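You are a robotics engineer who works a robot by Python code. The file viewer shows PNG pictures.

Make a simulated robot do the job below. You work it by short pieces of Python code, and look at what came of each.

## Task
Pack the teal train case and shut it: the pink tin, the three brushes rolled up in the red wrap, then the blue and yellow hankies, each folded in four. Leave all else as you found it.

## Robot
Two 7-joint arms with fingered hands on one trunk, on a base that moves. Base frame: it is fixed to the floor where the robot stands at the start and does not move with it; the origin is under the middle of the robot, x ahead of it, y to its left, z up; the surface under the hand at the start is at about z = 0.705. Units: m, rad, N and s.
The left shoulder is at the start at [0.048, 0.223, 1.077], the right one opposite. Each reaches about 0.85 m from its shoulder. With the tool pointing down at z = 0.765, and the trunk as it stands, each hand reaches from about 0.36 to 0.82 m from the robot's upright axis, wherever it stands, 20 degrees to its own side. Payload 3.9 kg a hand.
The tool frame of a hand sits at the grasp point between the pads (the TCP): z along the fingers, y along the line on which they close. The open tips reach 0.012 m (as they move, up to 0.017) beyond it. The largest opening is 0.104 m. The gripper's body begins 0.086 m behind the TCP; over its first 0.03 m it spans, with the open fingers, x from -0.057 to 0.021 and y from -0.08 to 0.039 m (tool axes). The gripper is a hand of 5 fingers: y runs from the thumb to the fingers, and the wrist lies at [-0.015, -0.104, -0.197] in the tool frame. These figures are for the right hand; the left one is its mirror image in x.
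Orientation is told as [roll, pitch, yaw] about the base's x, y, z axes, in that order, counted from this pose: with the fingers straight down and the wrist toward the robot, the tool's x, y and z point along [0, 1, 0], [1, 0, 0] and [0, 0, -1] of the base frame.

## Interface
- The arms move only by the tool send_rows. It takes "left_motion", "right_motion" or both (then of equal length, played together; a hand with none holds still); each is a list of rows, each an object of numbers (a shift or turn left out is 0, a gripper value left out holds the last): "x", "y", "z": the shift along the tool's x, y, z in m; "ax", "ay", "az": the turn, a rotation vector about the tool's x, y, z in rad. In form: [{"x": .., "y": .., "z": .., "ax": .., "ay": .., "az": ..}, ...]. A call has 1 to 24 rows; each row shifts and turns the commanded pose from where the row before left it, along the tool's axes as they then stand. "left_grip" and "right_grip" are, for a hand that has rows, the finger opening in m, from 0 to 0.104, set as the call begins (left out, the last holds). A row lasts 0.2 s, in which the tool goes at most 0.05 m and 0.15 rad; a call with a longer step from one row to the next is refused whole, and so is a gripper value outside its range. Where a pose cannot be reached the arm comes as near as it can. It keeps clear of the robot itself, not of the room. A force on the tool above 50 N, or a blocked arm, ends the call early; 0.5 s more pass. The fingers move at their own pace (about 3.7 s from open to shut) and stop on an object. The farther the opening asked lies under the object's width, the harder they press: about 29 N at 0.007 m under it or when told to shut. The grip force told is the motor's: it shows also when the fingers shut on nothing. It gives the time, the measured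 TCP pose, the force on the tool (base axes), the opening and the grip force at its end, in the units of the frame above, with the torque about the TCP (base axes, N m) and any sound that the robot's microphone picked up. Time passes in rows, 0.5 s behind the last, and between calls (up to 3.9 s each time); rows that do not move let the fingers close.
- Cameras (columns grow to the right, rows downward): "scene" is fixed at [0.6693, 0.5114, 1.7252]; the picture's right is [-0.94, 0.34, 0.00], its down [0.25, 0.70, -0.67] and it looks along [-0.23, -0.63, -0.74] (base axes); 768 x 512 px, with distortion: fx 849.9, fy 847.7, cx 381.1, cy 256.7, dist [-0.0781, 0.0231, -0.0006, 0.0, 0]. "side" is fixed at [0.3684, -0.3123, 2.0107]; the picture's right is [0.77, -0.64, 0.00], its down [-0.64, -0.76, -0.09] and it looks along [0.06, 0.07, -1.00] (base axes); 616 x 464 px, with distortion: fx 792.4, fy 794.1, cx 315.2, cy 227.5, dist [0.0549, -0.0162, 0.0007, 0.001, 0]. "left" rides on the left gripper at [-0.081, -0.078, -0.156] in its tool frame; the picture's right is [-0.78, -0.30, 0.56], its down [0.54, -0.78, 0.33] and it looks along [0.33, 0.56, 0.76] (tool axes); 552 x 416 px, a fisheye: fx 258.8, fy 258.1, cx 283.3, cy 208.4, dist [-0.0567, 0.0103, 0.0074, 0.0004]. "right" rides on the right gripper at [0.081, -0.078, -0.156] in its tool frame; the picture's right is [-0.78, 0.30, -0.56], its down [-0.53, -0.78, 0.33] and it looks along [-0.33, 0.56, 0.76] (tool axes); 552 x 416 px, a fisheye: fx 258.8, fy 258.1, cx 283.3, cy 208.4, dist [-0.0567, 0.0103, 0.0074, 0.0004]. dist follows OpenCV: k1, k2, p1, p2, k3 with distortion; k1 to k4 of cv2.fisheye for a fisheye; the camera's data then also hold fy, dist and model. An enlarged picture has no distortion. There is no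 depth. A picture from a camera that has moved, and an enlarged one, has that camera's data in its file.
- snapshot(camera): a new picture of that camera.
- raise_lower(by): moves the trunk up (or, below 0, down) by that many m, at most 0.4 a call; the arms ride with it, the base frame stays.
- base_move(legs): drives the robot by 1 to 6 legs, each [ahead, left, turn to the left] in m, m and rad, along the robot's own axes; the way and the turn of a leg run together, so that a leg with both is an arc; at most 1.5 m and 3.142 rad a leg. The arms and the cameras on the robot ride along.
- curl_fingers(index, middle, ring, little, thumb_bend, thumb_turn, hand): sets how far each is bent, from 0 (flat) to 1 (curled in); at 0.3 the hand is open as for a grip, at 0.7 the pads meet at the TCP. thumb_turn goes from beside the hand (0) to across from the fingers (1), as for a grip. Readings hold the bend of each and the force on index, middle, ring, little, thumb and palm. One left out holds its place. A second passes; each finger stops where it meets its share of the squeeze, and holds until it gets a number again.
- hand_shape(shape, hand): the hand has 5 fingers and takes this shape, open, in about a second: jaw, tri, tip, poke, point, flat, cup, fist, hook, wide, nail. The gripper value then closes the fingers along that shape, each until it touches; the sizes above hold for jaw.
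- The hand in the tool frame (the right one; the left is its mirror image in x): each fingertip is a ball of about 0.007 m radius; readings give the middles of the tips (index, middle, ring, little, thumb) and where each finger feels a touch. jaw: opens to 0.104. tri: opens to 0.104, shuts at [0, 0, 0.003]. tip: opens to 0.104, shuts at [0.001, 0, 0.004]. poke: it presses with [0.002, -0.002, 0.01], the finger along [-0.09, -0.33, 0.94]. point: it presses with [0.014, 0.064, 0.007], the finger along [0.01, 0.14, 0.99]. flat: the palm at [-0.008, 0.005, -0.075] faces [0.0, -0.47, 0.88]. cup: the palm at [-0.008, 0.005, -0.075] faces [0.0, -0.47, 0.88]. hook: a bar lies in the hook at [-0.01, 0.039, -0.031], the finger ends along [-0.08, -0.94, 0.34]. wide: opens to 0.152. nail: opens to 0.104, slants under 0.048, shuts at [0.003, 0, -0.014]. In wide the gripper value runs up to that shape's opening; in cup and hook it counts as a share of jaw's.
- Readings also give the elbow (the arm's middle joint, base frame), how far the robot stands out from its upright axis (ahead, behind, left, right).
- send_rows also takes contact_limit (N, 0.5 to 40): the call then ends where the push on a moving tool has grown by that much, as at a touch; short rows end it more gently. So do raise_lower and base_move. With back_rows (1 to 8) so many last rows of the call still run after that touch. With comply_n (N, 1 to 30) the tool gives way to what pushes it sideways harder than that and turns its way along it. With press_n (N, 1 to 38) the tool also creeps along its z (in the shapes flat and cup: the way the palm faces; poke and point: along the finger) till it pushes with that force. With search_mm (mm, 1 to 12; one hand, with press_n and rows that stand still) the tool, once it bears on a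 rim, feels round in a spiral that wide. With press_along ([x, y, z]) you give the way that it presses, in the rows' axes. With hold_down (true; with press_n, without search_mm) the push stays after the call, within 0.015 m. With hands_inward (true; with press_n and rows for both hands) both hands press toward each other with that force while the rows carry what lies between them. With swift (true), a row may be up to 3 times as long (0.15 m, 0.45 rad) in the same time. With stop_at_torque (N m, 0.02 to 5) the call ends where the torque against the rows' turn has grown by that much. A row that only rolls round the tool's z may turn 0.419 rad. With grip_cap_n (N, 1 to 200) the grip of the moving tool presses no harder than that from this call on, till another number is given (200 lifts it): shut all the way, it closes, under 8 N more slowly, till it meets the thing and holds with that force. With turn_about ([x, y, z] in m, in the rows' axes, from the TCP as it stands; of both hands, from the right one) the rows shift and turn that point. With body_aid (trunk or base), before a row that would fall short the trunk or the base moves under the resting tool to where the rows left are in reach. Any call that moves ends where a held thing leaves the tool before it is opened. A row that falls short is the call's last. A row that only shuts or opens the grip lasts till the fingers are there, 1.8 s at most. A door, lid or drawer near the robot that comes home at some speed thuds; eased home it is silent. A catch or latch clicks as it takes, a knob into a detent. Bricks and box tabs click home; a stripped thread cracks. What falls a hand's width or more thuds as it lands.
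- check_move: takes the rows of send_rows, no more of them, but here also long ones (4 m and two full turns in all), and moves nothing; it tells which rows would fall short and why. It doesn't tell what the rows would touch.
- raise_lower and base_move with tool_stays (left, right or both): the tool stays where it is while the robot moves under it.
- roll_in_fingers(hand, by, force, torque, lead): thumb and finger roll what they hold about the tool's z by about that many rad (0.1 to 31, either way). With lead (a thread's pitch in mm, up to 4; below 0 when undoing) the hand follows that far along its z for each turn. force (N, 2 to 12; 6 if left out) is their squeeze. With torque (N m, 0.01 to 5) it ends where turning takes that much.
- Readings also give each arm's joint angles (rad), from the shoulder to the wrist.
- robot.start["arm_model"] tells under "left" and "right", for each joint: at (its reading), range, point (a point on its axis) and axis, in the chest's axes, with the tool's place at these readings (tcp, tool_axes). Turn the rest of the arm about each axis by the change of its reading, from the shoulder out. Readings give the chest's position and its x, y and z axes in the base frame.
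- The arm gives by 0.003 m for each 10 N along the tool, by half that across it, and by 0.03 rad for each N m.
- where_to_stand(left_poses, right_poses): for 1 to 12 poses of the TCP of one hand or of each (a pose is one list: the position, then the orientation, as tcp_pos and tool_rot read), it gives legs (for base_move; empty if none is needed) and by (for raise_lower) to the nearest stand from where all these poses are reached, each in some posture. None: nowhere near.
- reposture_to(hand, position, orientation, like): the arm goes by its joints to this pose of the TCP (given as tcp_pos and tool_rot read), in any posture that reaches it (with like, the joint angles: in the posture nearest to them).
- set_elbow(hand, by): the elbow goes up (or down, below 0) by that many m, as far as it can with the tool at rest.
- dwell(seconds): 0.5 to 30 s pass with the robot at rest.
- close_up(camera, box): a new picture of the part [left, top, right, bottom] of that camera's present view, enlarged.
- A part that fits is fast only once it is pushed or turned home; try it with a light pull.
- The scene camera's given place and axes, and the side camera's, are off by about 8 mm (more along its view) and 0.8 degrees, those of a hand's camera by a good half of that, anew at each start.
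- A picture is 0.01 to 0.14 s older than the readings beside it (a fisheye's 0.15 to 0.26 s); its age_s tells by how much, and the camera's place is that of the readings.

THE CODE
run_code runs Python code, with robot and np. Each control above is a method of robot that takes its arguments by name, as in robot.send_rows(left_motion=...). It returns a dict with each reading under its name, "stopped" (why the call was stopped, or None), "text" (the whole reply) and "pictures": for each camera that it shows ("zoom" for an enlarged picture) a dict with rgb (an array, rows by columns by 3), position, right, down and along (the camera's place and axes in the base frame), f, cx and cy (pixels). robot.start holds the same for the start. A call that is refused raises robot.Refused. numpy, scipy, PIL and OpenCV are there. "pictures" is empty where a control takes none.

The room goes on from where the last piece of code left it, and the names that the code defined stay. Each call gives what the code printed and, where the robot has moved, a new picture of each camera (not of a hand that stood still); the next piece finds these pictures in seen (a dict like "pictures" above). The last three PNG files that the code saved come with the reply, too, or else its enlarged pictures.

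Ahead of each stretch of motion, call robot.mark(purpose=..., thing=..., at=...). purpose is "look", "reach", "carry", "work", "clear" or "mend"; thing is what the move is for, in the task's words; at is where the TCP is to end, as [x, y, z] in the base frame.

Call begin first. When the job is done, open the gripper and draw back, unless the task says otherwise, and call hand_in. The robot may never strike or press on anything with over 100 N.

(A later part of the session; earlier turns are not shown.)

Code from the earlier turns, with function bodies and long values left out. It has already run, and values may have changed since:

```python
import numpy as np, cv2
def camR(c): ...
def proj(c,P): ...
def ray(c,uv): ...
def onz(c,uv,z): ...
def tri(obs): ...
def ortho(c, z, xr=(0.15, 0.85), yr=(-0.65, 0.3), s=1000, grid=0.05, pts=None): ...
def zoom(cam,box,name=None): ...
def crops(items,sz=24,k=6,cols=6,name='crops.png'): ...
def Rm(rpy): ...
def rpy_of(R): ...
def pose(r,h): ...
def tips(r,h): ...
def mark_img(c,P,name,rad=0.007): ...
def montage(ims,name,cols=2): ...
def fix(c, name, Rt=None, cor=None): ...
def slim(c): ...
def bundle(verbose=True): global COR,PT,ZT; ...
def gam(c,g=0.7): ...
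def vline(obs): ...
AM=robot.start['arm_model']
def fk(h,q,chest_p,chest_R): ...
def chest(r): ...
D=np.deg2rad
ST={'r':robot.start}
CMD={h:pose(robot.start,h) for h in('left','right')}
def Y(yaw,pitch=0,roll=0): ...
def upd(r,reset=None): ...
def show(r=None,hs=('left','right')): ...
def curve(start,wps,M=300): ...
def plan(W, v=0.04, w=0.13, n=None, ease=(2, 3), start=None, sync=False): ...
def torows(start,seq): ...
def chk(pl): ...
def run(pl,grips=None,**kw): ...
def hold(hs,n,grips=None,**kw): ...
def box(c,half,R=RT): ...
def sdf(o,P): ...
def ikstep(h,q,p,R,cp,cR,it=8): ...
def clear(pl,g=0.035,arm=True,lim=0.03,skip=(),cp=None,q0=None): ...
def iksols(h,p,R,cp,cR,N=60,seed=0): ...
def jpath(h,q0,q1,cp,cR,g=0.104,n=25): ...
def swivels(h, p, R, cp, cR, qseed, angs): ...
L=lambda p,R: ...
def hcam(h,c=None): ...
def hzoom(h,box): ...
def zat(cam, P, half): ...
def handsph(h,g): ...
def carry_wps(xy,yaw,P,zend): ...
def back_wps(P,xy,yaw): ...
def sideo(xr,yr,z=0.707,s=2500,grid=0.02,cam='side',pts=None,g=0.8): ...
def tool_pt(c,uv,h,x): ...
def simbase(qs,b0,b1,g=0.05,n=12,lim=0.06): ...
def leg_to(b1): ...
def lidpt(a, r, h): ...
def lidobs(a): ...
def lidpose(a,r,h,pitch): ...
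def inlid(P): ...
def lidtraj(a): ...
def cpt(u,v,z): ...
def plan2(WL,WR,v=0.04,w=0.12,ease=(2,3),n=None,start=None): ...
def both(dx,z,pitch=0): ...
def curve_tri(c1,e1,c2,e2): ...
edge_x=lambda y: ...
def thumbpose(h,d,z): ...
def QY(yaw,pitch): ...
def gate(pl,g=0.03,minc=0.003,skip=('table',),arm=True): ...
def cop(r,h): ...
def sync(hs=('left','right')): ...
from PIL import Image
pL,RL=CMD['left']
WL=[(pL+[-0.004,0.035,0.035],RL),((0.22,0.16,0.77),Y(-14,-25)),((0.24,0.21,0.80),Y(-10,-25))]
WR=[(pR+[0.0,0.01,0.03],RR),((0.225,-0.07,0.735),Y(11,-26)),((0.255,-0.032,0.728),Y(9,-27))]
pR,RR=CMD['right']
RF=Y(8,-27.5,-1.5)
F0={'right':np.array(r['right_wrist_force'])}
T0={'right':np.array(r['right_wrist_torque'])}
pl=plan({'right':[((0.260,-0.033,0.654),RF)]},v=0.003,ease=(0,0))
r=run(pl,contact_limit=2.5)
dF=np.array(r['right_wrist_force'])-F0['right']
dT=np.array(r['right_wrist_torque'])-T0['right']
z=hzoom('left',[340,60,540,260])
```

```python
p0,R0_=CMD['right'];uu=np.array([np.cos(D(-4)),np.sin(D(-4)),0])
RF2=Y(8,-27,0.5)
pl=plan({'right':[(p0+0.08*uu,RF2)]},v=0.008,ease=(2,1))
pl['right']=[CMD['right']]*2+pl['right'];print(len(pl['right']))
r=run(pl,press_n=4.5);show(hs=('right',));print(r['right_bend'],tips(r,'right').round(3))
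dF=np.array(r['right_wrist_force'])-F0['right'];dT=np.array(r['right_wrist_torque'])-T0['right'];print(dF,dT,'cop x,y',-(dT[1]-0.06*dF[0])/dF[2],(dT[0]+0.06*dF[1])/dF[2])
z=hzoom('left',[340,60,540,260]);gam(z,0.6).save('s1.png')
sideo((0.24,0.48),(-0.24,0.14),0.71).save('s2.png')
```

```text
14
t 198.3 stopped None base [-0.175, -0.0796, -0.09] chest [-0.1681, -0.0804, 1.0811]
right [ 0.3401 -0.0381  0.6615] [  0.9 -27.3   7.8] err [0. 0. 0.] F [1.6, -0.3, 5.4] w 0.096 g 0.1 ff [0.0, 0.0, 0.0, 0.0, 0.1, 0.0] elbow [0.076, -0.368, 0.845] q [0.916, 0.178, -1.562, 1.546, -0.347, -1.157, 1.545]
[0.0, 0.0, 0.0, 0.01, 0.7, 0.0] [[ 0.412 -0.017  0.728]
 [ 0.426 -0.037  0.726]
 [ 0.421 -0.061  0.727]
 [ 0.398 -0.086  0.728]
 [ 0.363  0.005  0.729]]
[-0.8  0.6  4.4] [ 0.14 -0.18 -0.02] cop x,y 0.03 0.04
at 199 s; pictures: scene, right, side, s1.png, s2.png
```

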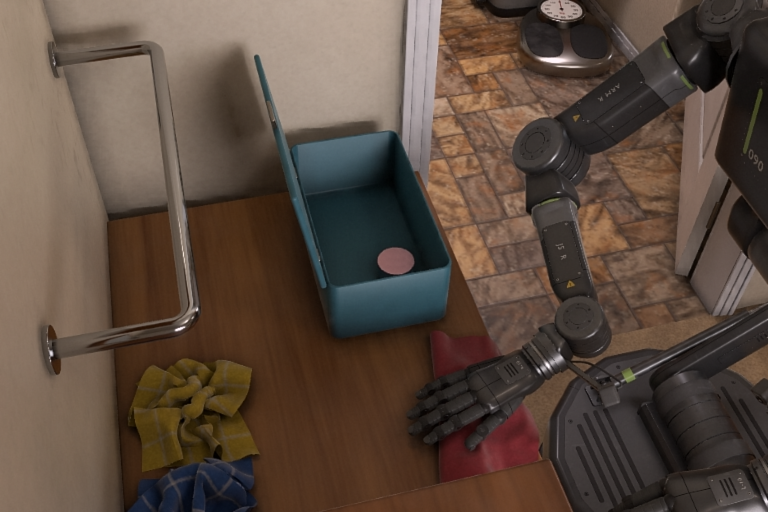

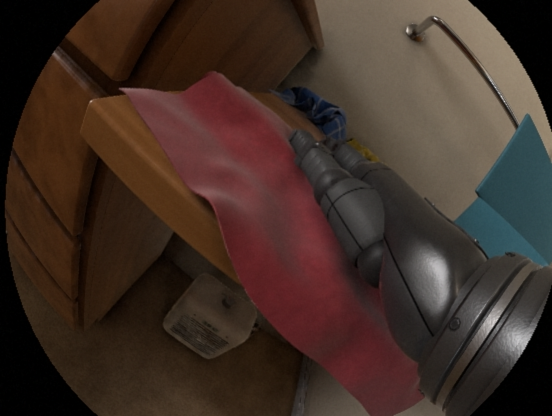

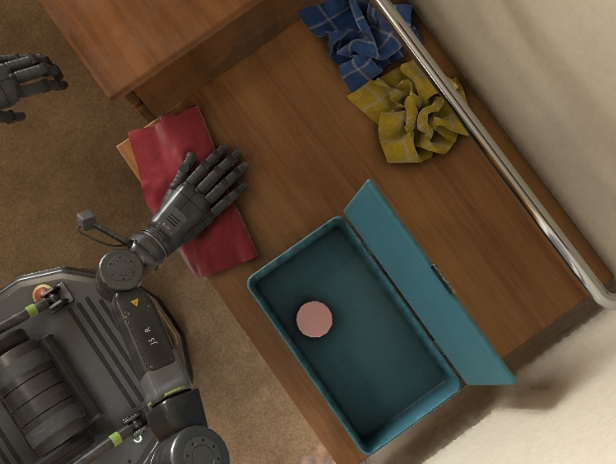

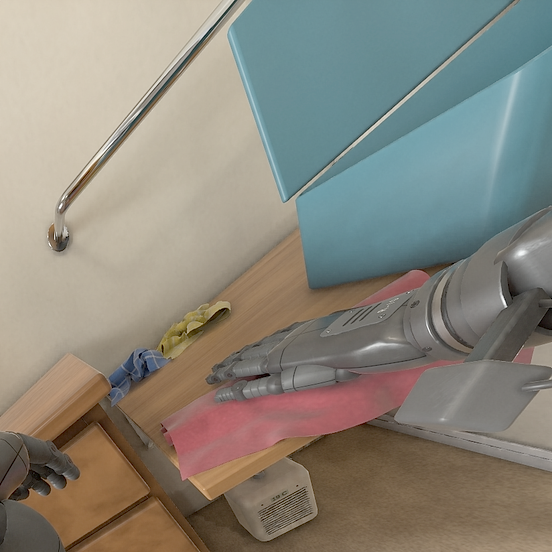

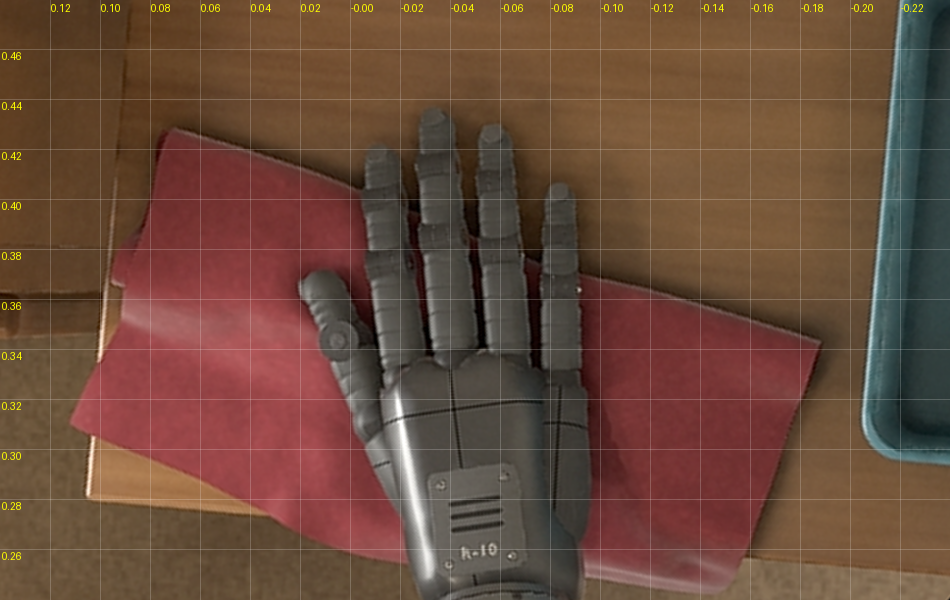

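```python
p0,R0_=CMD['right']
piv=np.array([0.345,-0.088,0.722]);RF3=Y(8,-27.5,7)
p1=piv+RF3@R0_.T@(p0-piv)
ua=np.array([np.cos(D(-8)),np.sin(D(-8)),0])
pa=plan({'right':[(p1,RF3)]},n=3,ease=(0,0))['right']
pb=plan({'right':[(p1+0.06*ua,RF3)]},v=0.008,ease=(2,1),start={'right':(p1,RF3)})['right']
pl={'right':pa+pb};print(len(pl['right']));clear(pl,0.06,skip=('table',))
r=run(pl,press_n=4.5);show(hs=('right',));print(r['right_bend'],tips(r,'right').round(3))
dF=np.array(r['right_wrist_force'])-F0['right'];dT=np.array(r['right_wrist_torque'])-T0['right'];print(dF,dT,'cop x,y',-(dT[1]-0.06*dF[0])/dF[2],(dT[0]+0.06*dF[1])/dF[2])
z=hzoom('left',[340,60,540,260]);gam(z,0.6).save('s1.png')
sideo((0.24,0.52),(-0.24,0.14),0.71).save('s2.png')
```

```text
12
right 12 rows {} ('ikerr 0.000', 'elbow', array([ 0.091, -0.369,  0.863]), 'q', array([ 0.98,  0.19, -1.52,  1.39, -0.28, -0.9 ,  1.6 ]))
t 201.3 stopped None base [-0.1751, -0.0796, -0.09] chest [-0.1679, -0.0803, 1.0811]
right [ 0.3952 -0.0412  0.6593] [  6.8 -27.2   8.1] err [0. 0. 0.] F [0.8, 0.2, 4.9] w 0.096 g 0.0 ff [0.1, 0.0, 0.1, 0.0, 0.0, 0.0] elbow [0.086, -0.368, 0.856] q [0.956, 0.178, -1.492, 1.375, -0.298, -0.885, 1.574]
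[0.0, 0.0, 0.0, 0.01, 0.71, 0.0] [[ 0.467 -0.022  0.727]
 [ 0.482 -0.041  0.723]
 [ 0.478 -0.066  0.721]
 [ 0.457 -0.092  0.72 ]
 [ 0.416 -0.005  0.731]]
[-1.6  1.1  3.9] [-0.04 -0.06 -0.03] cop x,y -0.009230769230769228 0.006666666666666669
at 202 s; pictures: scene, right, side, s1.png, s2.png
```

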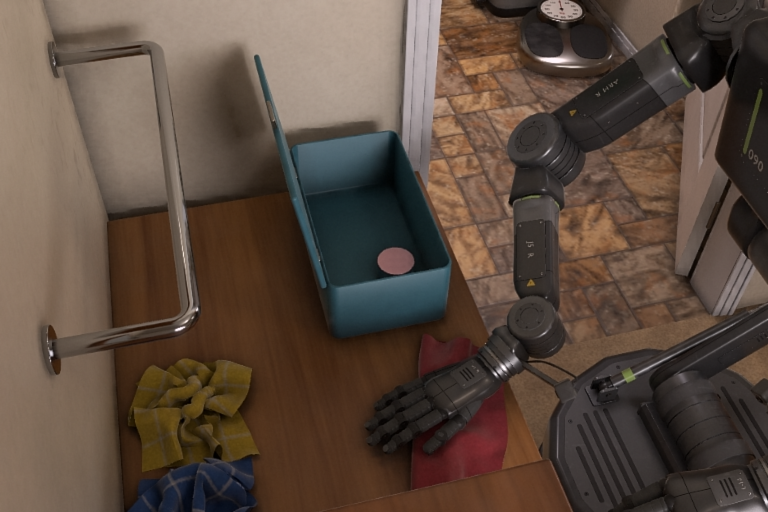

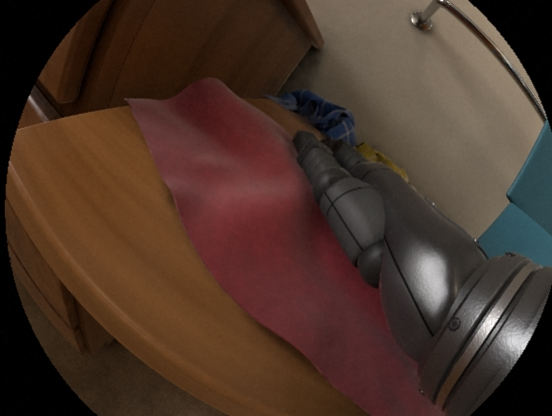

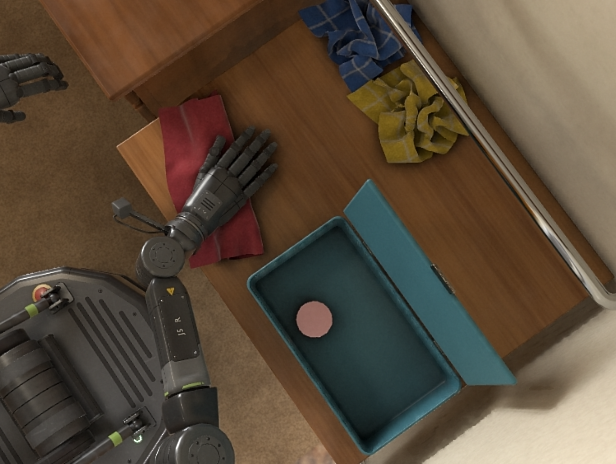

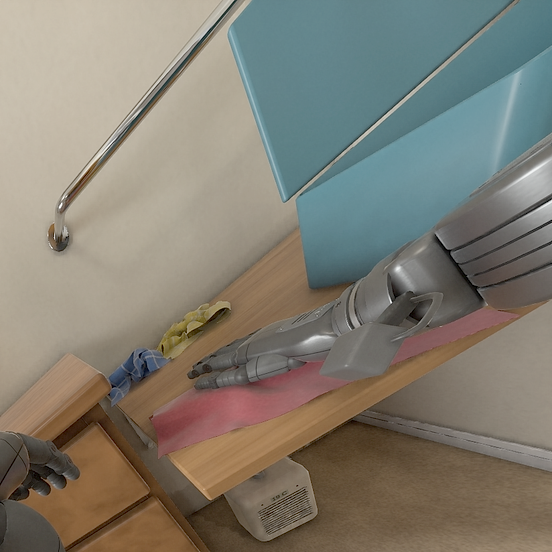

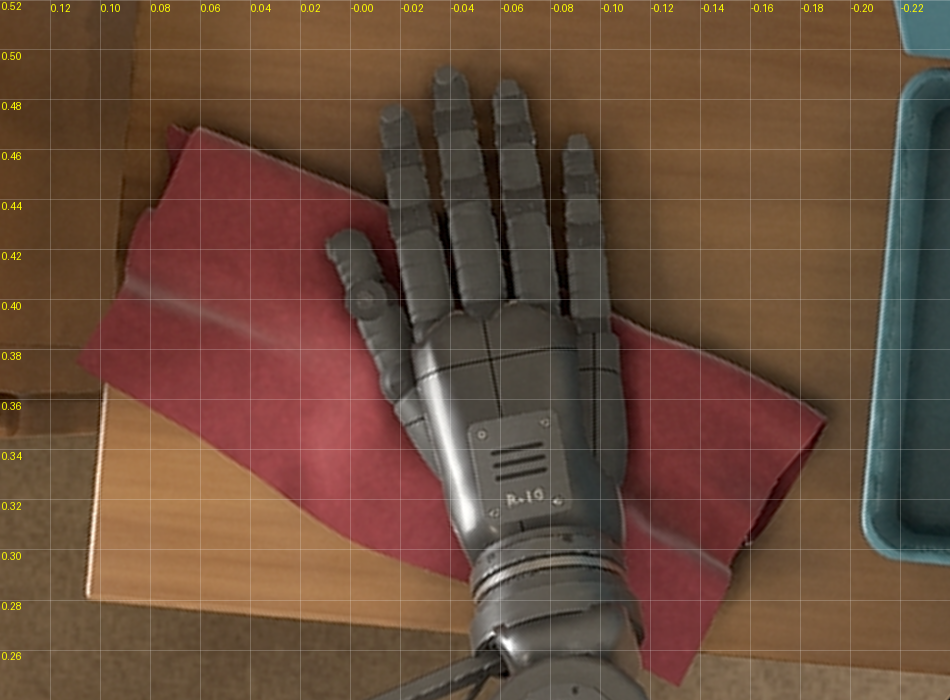

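```python
p0,R0_=CMD['right'];RF4=Y(-6,-27,3)
W=[(p0+[-0.008,-0.003,0.022],Y(6,-27,6)),((0.325,-0.078,0.686),Y(-4,-27,3.5)),((0.308,-0.086,0.664),RF4)]
pl=plan({'right':W},v=0.02,ease=(1,2))
q=gate(pl,0.06)
robot.mark(purpose='work',thing='red wrap',at=[0.41,-0.11,0.66])
r=run(pl);show(hs=('right',));print(tips(r,'right').round(3))
F0={'right':np.array(r['right_wrist_force'])};T0={'right':np.array(r['right_wrist_torque'])}
ua=np.array([np.cos(D(-15)),np.sin(D(-15)),0]);p1=CMD['right'][0]
pb=plan({'right':[(p1+0.09*ua,RF4)]},v=0.008,ease=(2,1))['right']
pl={'right':[CMD['right']]*2+pb};print(len(pl['right']));clear(pl,0.06,skip=('table',))
r=run(pl,press_n=4.5);show(hs=('right',));print(r['right_bend'],tips(r,'right').round(3))
dF=np.array(r['right_wrist_force'])-F0['right'];dT=np.array(r['right_wrist_torque'])-T0['right'];print(dF,dT,'cop x,y',-(dT[1]-0.06*dF[0])/dF[2],(dT[0]+0.06*dF[1])/dF[2])
sideo((0.26,0.56),(-0.24,0.14),0.71).save('s2.png')
```

```text
right 8 rows {} ('ikerr 0.000', 'elbow', array([ 0.048, -0.383,  0.827]), 'q', array([ 0.81,  0.24, -1.52,  1.69, -0.43, -1.4 ,  1.61]))
every row is in reach
right fingertips at the last pose, as now bent (base frame): [[0.384, -0.084, 0.728], [0.393, -0.107, 0.726], [0.382, -0.129, 0.726], [0.354, -0.148, 0.725], [0.341, -0.052, 0.731]]
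t 204.3 stopped None base [-0.175, -0.0796, -0.09] chest [-0.1676, -0.0805, 1.0806]
right [ 0.3084 -0.086   0.6624] [  2.7 -27.   -6.1] err [ 0.4  0.  -1.6] F [2.6, -0.8, 1.9] w 0.096 g 0.1 ff [0.0, 0.0, 0.0, 0.1, 0.1, 0.0] elbow [0.049, -0.384, 0.825] q [0.813, 0.236, -1.517, 1.682, -0.429, -1.41, 1.611]
[[ 0.383 -0.084  0.729]
 [ 0.393 -0.106  0.726]
 [ 0.382 -0.128  0.726]
 [ 0.354 -0.148  0.727]
 [ 0.34  -0.049  0.731]]
15
right 15 rows {} ('ikerr 0.000', 'elbow', array([ 0.076, -0.38 ,  0.85 ]), 'q', array([ 0.92,  0.23, -1.45,  1.46, -0.32, -1.18,  1.6 ]))
t 207.9 stopped None base [-0.175, -0.0796, -0.09] chest [-0.1679, -0.0805, 1.0806]
right [ 0.3953 -0.1098  0.6602] [  3.  -27.1  -6.1] err [0. 0. 0.] F [1.2, -0.3, 4.8] w 0.0 g 0.1 ff [0.1, 0.0, 0.0, 0.0, 0.0, 0.0] elbow [0.071, -0.38, 0.843] q [0.895, 0.216, -1.417, 1.445, -0.347, -1.168, 1.583]
[0.0, 0.0, 0.0, 0.01, 0.7, 0.0] [[ 0.47  -0.107  0.727]
 [ 0.48  -0.13   0.724]
 [ 0.468 -0.152  0.724]
 [ 0.441 -0.172  0.724]
 [ 0.427 -0.076  0.73 ]]
[-1.4  0.5  2.9] [ 0.11 -0.04  0.06] cop x,y -0.015172413793103448 0.04827586206896552
at 208 s; pictures: scene, right, side, s2.png
```

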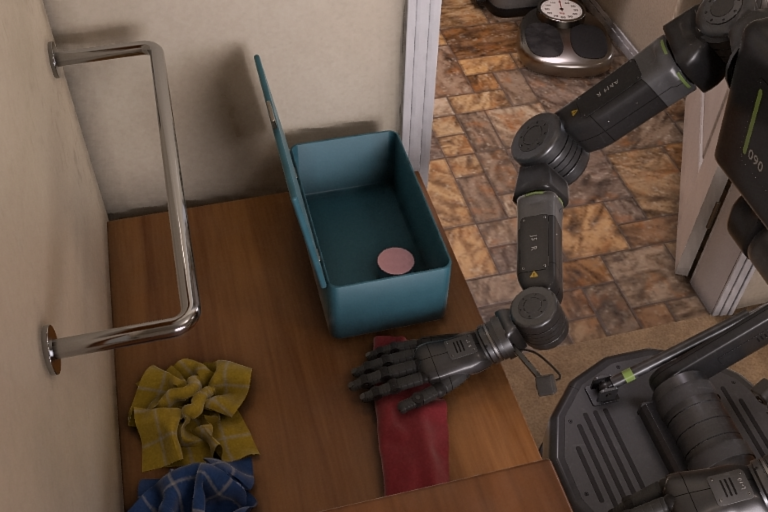

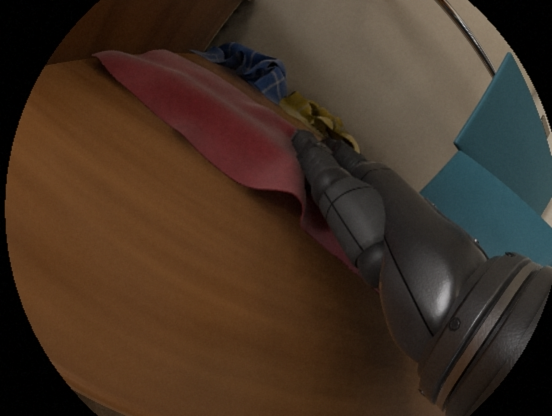

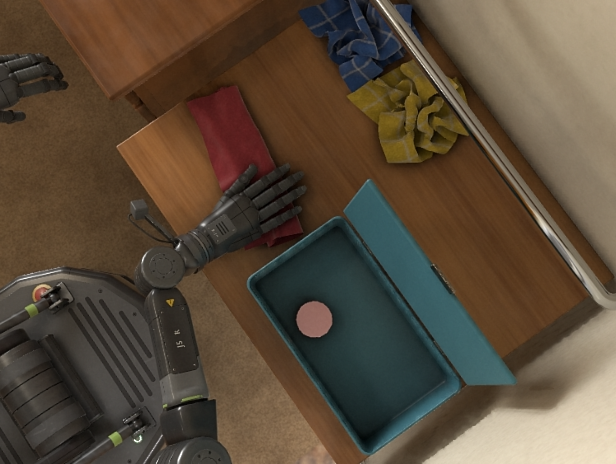

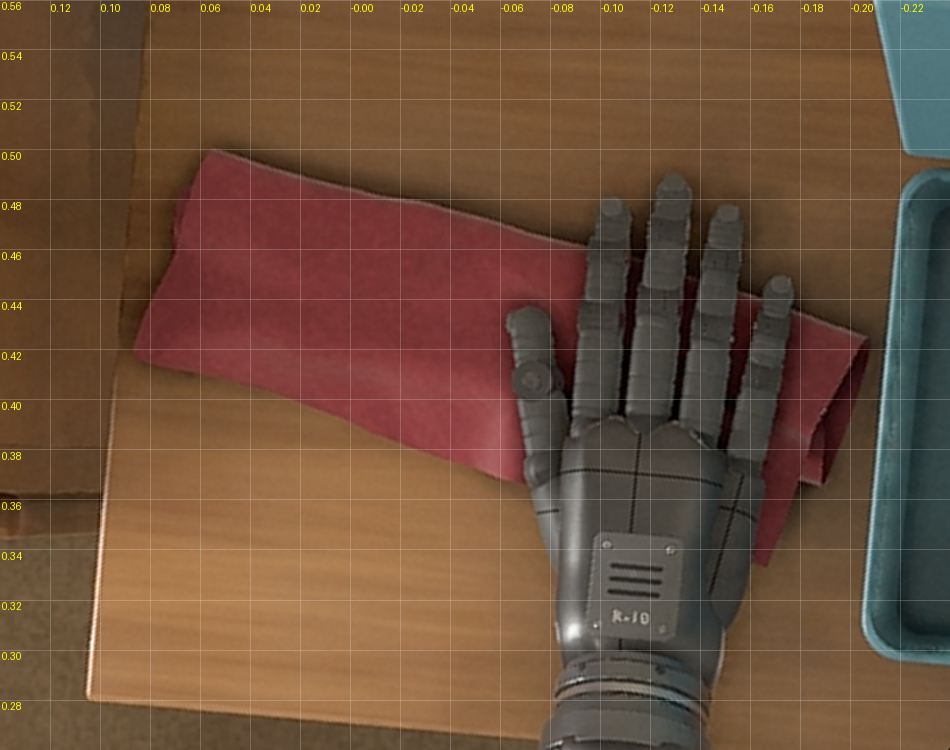

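```python
p1,R1=CMD['right']
ua=np.array([np.cos(D(-4)),np.sin(D(-4)),0])
pl=plan({'right':[(p1+0.085*ua,Y(-3,-27.5,2))]},v=0.008,ease=(2,1))
print(len(pl['right']));clear(pl,0.06,skip=('table',));print(chk(pl)['text'][:300])
r=run(pl,press_n=5);show(hs=('right',));print(r['right_bend'],tips(r,'right').round(3))
dF=np.array(r['right_wrist_force'])-F0['right'];dT=np.array(r['right_wrist_torque'])-T0['right'];print(dF,dT,'cop x,y',-(dT[1]-0.06*dF[0])/dF[2],(dT[0]+0.06*dF[1])/dF[2])
sideo((0.32,0.62),(-0.25,0.13),0.71).save('s2.png')
```

```text
12
right 12 rows {('cF', 'fore'): (0.016, 11), ('cL', 'fore'): (0.016, 11), ('cF', 'wrist'): (0.027, 11), ('cL', 'wrist'): (0.027, 11)} ('ikerr 0.000', 'elbow', array([ 0.103, -0.346,  0.871]), 'q', array([ 1.01,  0.11, -1.39,  1.09, -0.27, -0.89,  1.56]))
every row is in reach
right fingertips at the last pose, as now bent (base frame): [[0.555, -0.109, 0.725], [0.565, -0.133, 0.723], [0.554, -0.154, 0.723], [0.528, -0.175, 0.723], [0.511, -0.083, 0.728]]
every row is in reach
right fingertips at the last pose, as now bent (base frame): [[0.555, -0.109, 0.725], [0.565, -0.133, 0.723], [0.554, -0.154, 0.723], [0.528, -0.175, 0.723], [0.511, -0.083, 0.728]]
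t 214.9 stopped None base [-0.175, -0.0796, -0.09] chest [-0.1675, -0.0804, 1.0806]
right [ 0.4808 -0.1161  0.6607] [  2.3 -27.4  -3.1] err [0. 0. 0.] F [1.6, -0.7, 4.4] w 0.0 g 0.0 ff [0.1, 0.0, 0.0, 0.1, 0.0, 0.0] elbow [0.1, -0.348, 0.866] q [0.998, 0.11, -1.358, 1.093, -0.283, -0.881, 1.531]
[0.0, 0.0, 0.0, 0.01, 0.71, 0.0] [[ 0.555 -0.11   0.727]
 [ 0.566 -0.131  0.725]
 [ 0.555 -0.154  0.726]
 [ 0.529 -0.175  0.726]
 [ 0.512 -0.082  0.731]]
[-1.   0.1  2.5] [0.13 0.   0.09] cop x,y -0.023999999999999994 0.0544
at 215 s; pictures: scene, right, side, s2.png
```

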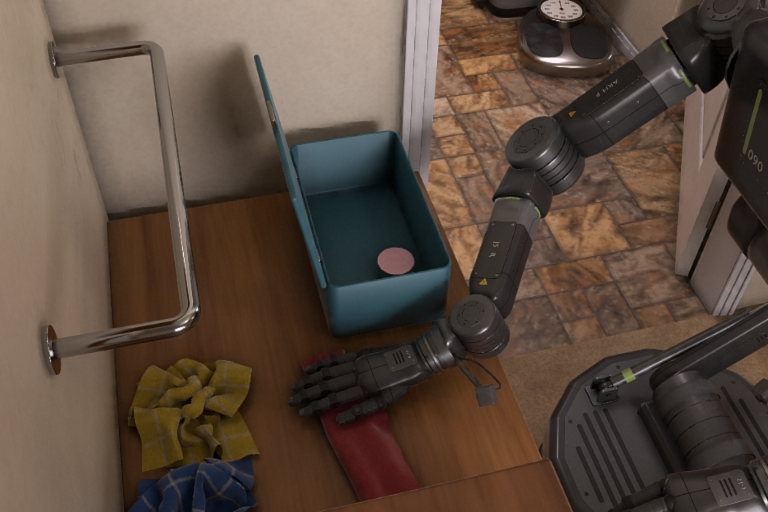

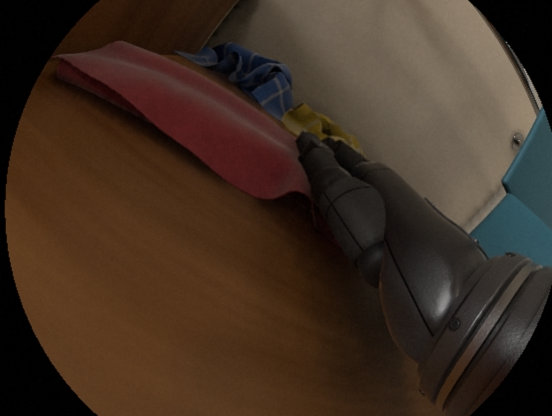

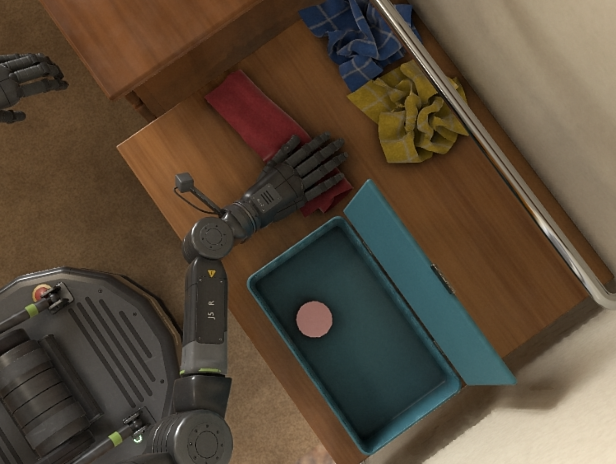

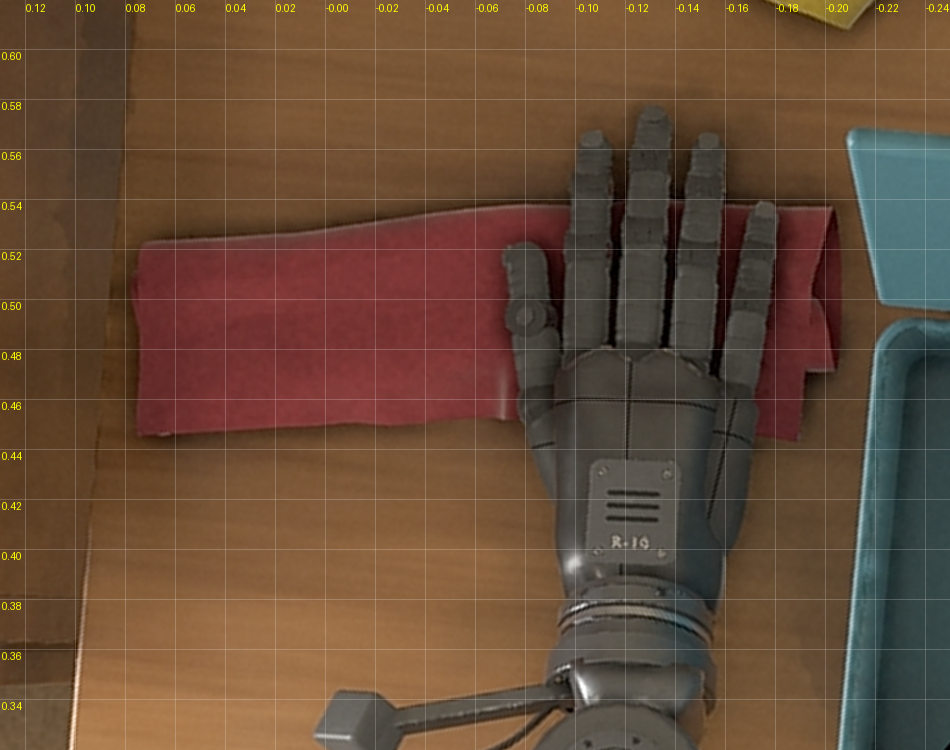

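```python
a=gam(zat('right',(0.485,0.075,0.715),50),0.5)
b=gam(zat('side',(0.49,-0.19,0.715),40),0.6)
c=gam(zat('left',(0.485,0.05,0.715),40),0.5)
d=gam(zat('scene',(0.49,-0.06,0.715),90),0.7)
a.save('s1.png');montage([b,c],'s2.png');d.save('s3.png')
```

```text
at 215 s; pictures: s1.png, s2.png, s3.png
```

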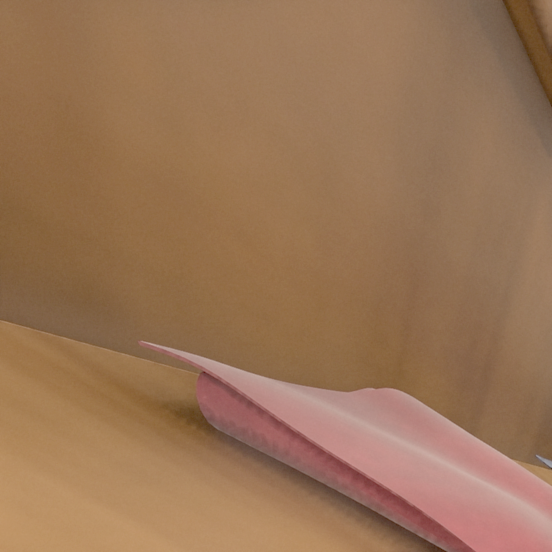

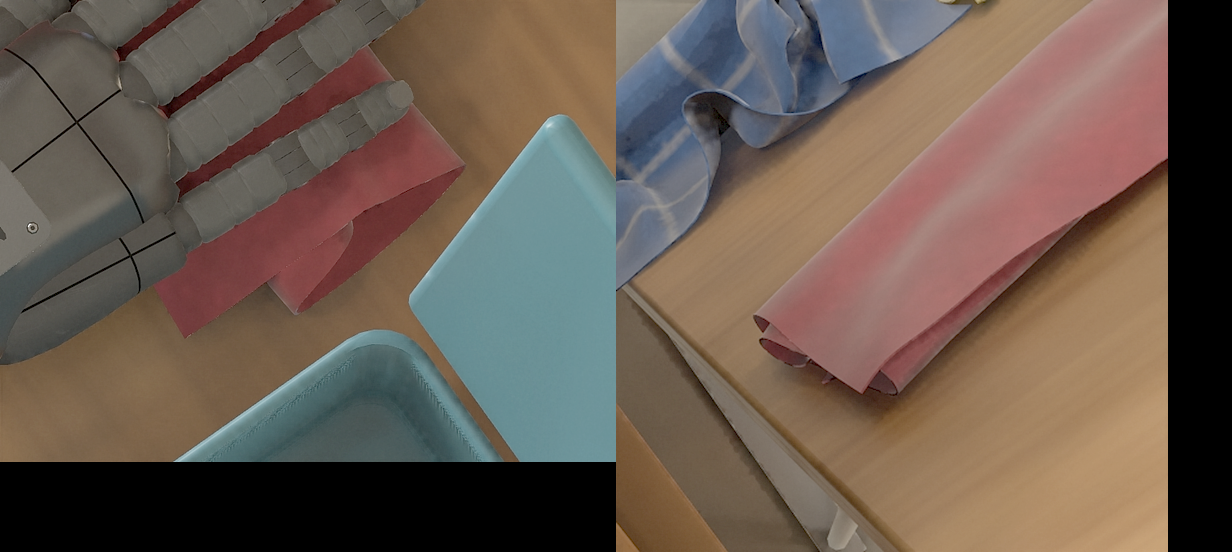

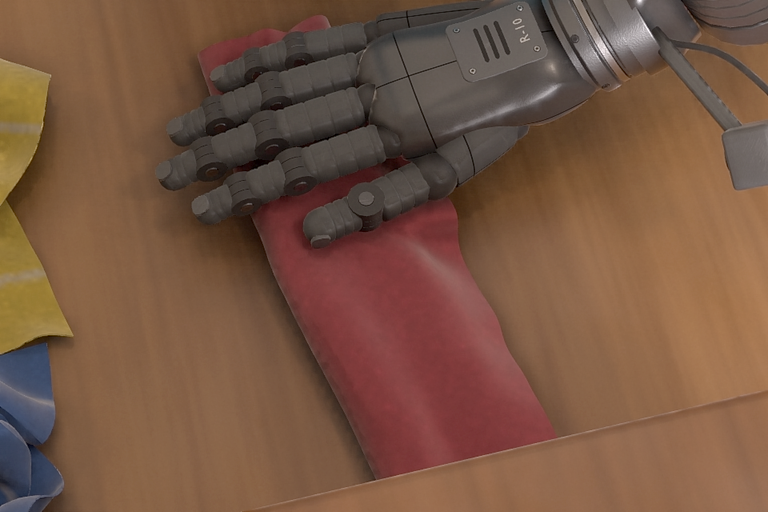

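```python
zc=zat('left',(0.485,0.075,0.715),40)
im=gam(zc,0.45);uv=proj(zc,(0.485,0.075,0.715))[0]
im.crop((int(uv[0]-110),int(uv[1]-90),int(uv[0]+110),int(uv[1]+90))).resize((1100,900),Image.BICUBIC).save('s1.png')
zs=zat('side',(0.485,0.075,0.715),45);gam(zs,0.55).resize((924,693),Image.BICUBIC).save('s2.png')
```

```text
at 215 s; pictures: s1.png, s2.png
```

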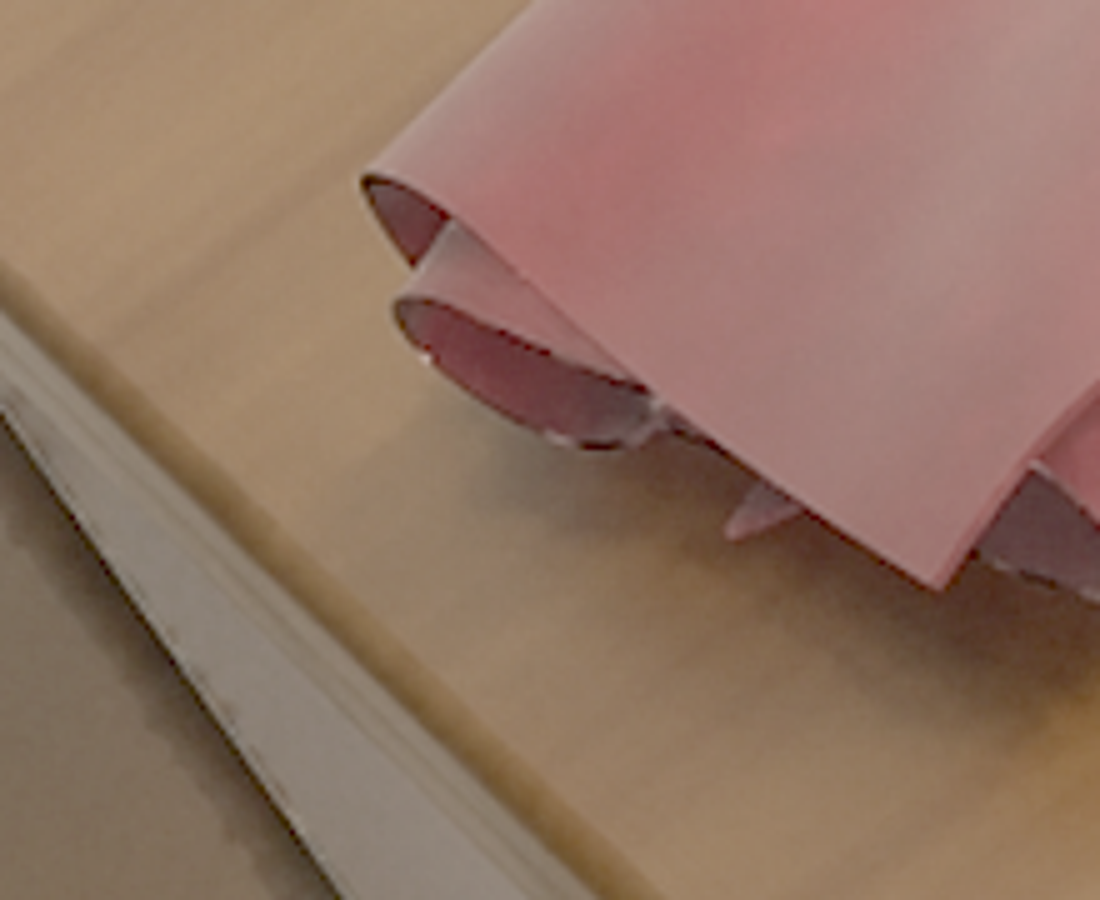

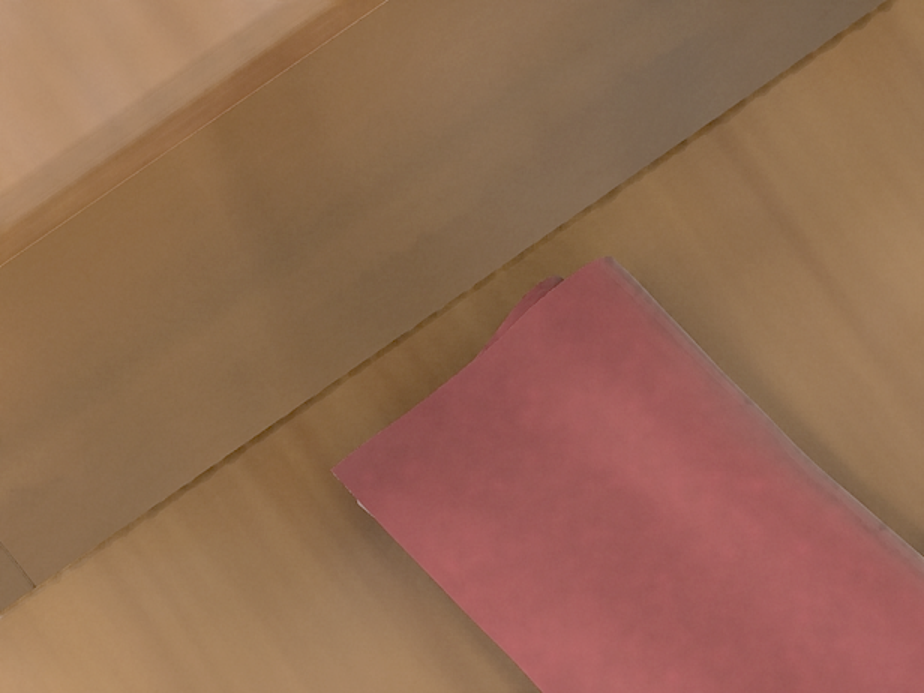

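```python
sync(('right',))
p0,R0_=CMD['right']
W=[(p0+[-0.002,0.004,0.03],Y(-2,-25,1.5)),((0.478,-0.085,0.738),Y(1,-14,0)),((0.488,-0.066,0.768),Y(2,-3,0))]
pl=plan({'right':W},v=0.03,ease=(2,2))
q=gate(pl,0.09)
pl2=plan({'right':[((0.492,-0.066,0.717),Y(2,-1,0))]},start={'right':pl['right'][-1]})
print(chk({'right':pl['right']+pl2['right']})['text'][:200])
robot.mark(purpose='reach',thing='brushes rolled up in the red wrap',at=[0.492,-0.066,0.717])
r=run(pl)
r=upd(robot.hand_shape(shape='jaw',hand='right'));show(hs=('right',))
sideo((0.38,0.62),(-0.25,0.13),0.715).save('s2.png')
gam(zat('scene',(0.49,-0.07,0.715),110),0.7).save('s3.png')
```

```text
right 6 rows {('cF', 'fore'): (0.013, 1), ('cL', 'fore'): (0.014, 1)} ('ikerr 0.000', 'elbow', array([ 0.157, -0.297,  0.959]), 'q', array([ 1.32, -0.05, -1.24,  0.95,  0.52, -1.13,  0.91]))
every row is in reach
right fingertips at the last pose, as now bent (base frame): [[0.582, -0.051, 0.796], [0.593, -0.073, 0.791], [0.585, -0.096, 0.795], [0.563, -0.118, 0.806], [0.542, -0.027, 0.816]]
every row is in reach
right fingertips at the last pose, as now bent (base frame): [[0.587, -0.051, 0.742], [0.598, -0.074, 0.736], [0.589, -0.096, 0.741], [0.568, -0.118, 0.753], [0.548, -0.027, 0.763]]
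every row is in reach
right fingertips at the last pose, as now bent (base frame): [[0.587, -0.051, 0.742], [0.598, -0.074, 0.736], [0.589, -0.096, 0.741], [0.568, -0.118, 0.753], [0.548, -0.027, 0.76
t 218.3 stopped None base [-0.175, -0.0796, -0.09] chest [-0.1665, -0.0801, 1.0806]
right [ 0.488  -0.0656  0.7657] [-0.3 -3.   1.7] err [ 0.   0.4 -2.3] F [0.1, -0.3, 0.0] w 0.0973 g 0.0 ff [0.1, 0.0, 0.0, 0.0, 0.0, 0.1] elbow [0.158, -0.299, 0.959] q [1.321, -0.058, -1.257, 0.946, 0.524, -1.138, 0.923]
at 219 s; pictures: scene, right, side, s2.png, s3.png
```

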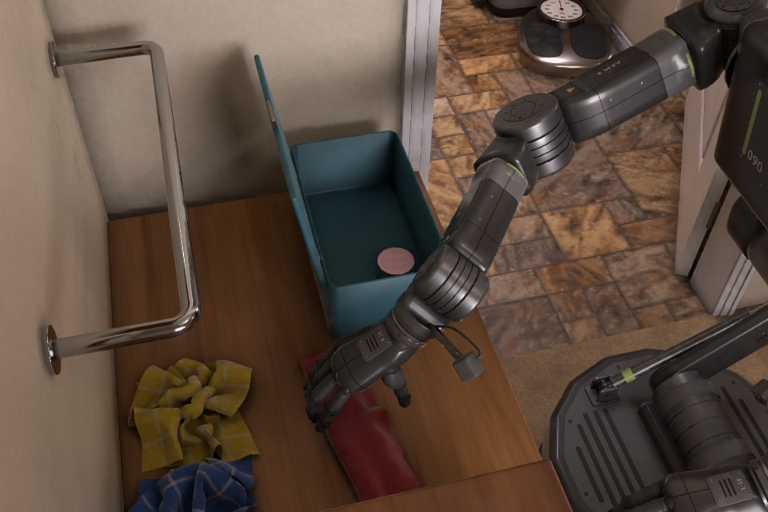

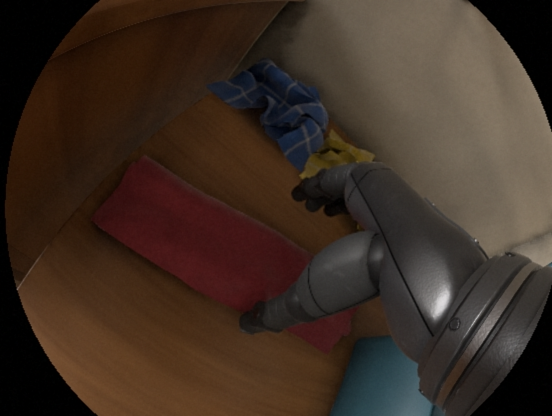

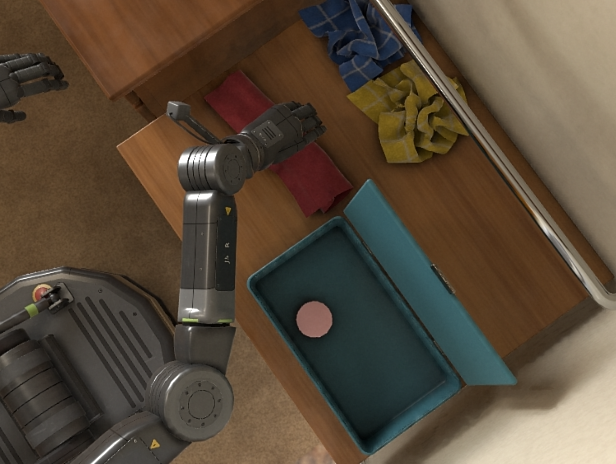

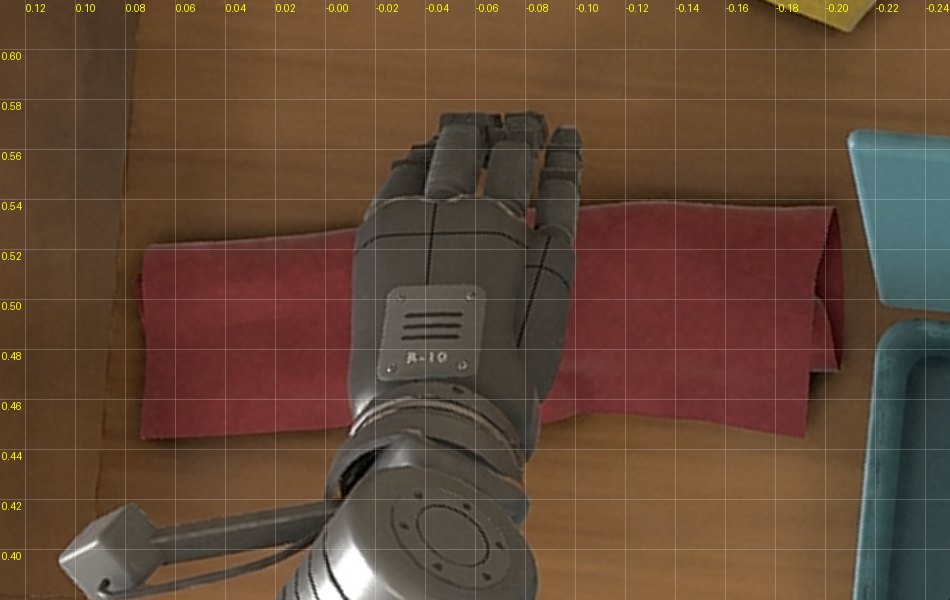

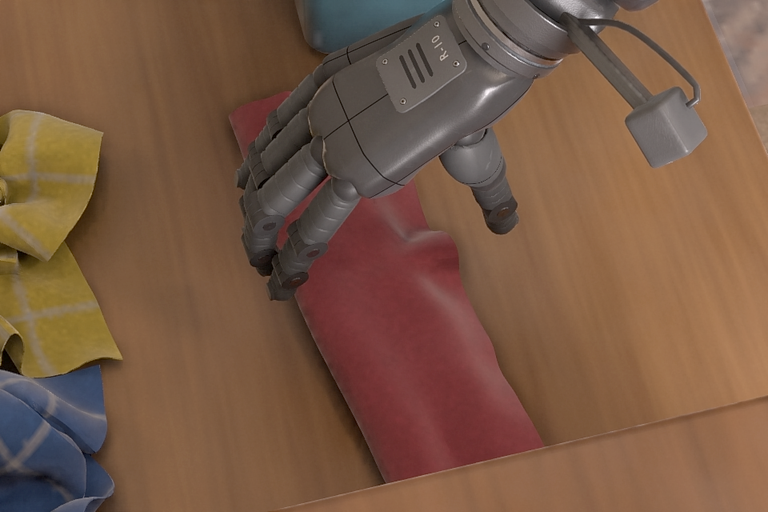

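```python
RG=Y(3,-0.5,0)
pl=plan({'right':[((0.493,-0.063,0.745),RG),((0.493,-0.063,0.7185),RG)]},v=0.012,ease=(1,3))
print(chk(pl)['text'][:260])
r=run(pl,{'right':0.104});show(hs=('right',));print(tips(r,'right').round(3))
r=hold(['right'],10,{'right':0.046},grip_cap_n=14);show(hs=('right',));print(tips(r,'right').round(3))
sideo((0.38,0.62),(-0.25,0.13),0.715).save('s2.png')
gam(zat('scene',(0.49,-0.07,0.715),110),0.7).save('s3.png')
gam(zat('left',(0.49,0.03,0.715),46),0.5).save('s1.png')
```

```text
every row is in reach
right fingertips at the last pose, as now bent (base frame): [[0.551, -0.054, 0.715], [0.552, -0.071, 0.713], [0.554, -0.087, 0.717], [0.554, -0.104, 0.738], [0.433, -0.064, 0.714]]
every row is in reach
right fingertips at the last pose, as now bent (base frame): [[0.551, -0.054, 0.715], [0.552, -0.071, 0.713], [0.554, -0.087, 0.717], [0.554, -0.104, 0.738], [0.433, -0.064, 0.714]]
t 220.2 stopped None base [-0.175, -0.0796, -0.09] chest [-0.1667, -0.08, 1.081]
right [ 0.4926 -0.063   0.7162] [-0.3 -0.5  2.7] err [-0.4  0.  -2.3] F [0.1, -0.2, 0.7] w 0.0988 g 0.1 ff [0.1, 0.7, 0.1, 0.1, 0.0, 0.0] elbow [0.16, -0.277, 0.969] q [1.361, -0.12, -1.475, 0.731, 0.721, -0.956, 0.929]
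[[ 0.552 -0.054  0.714]
 [ 0.552 -0.071  0.713]
 [ 0.554 -0.088  0.717]
 [ 0.552 -0.103  0.736]
 [ 0.432 -0.066  0.715]]
t 223.7 stopped None base [-0.175, -0.0796, -0.09] chest [-0.1668, -0.0801, 1.081]
right [ 0.4927 -0.0628  0.7169] [-0.3 -0.4  2.7] err [-0.3  0.2 -1.6] F [0.6, -0.2, 2.2] w 0.0216 g 1.0 ff [0.8, 0.0, 0.1, 0.0, 1.3, 0.1] elbow [0.16, -0.277, 0.97] q [1.363, -0.122, -1.471, 0.73, 0.724, -0.956, 0.923]
[[ 0.507 -0.056  0.713]
 [ 0.51  -0.073  0.713]
 [ 0.504 -0.09   0.717]
 [ 0.507 -0.105  0.73 ]
 [ 0.471 -0.063  0.714]]
at 224 s; pictures: scene, right, side, s2.png, s3.png, s1.png
```

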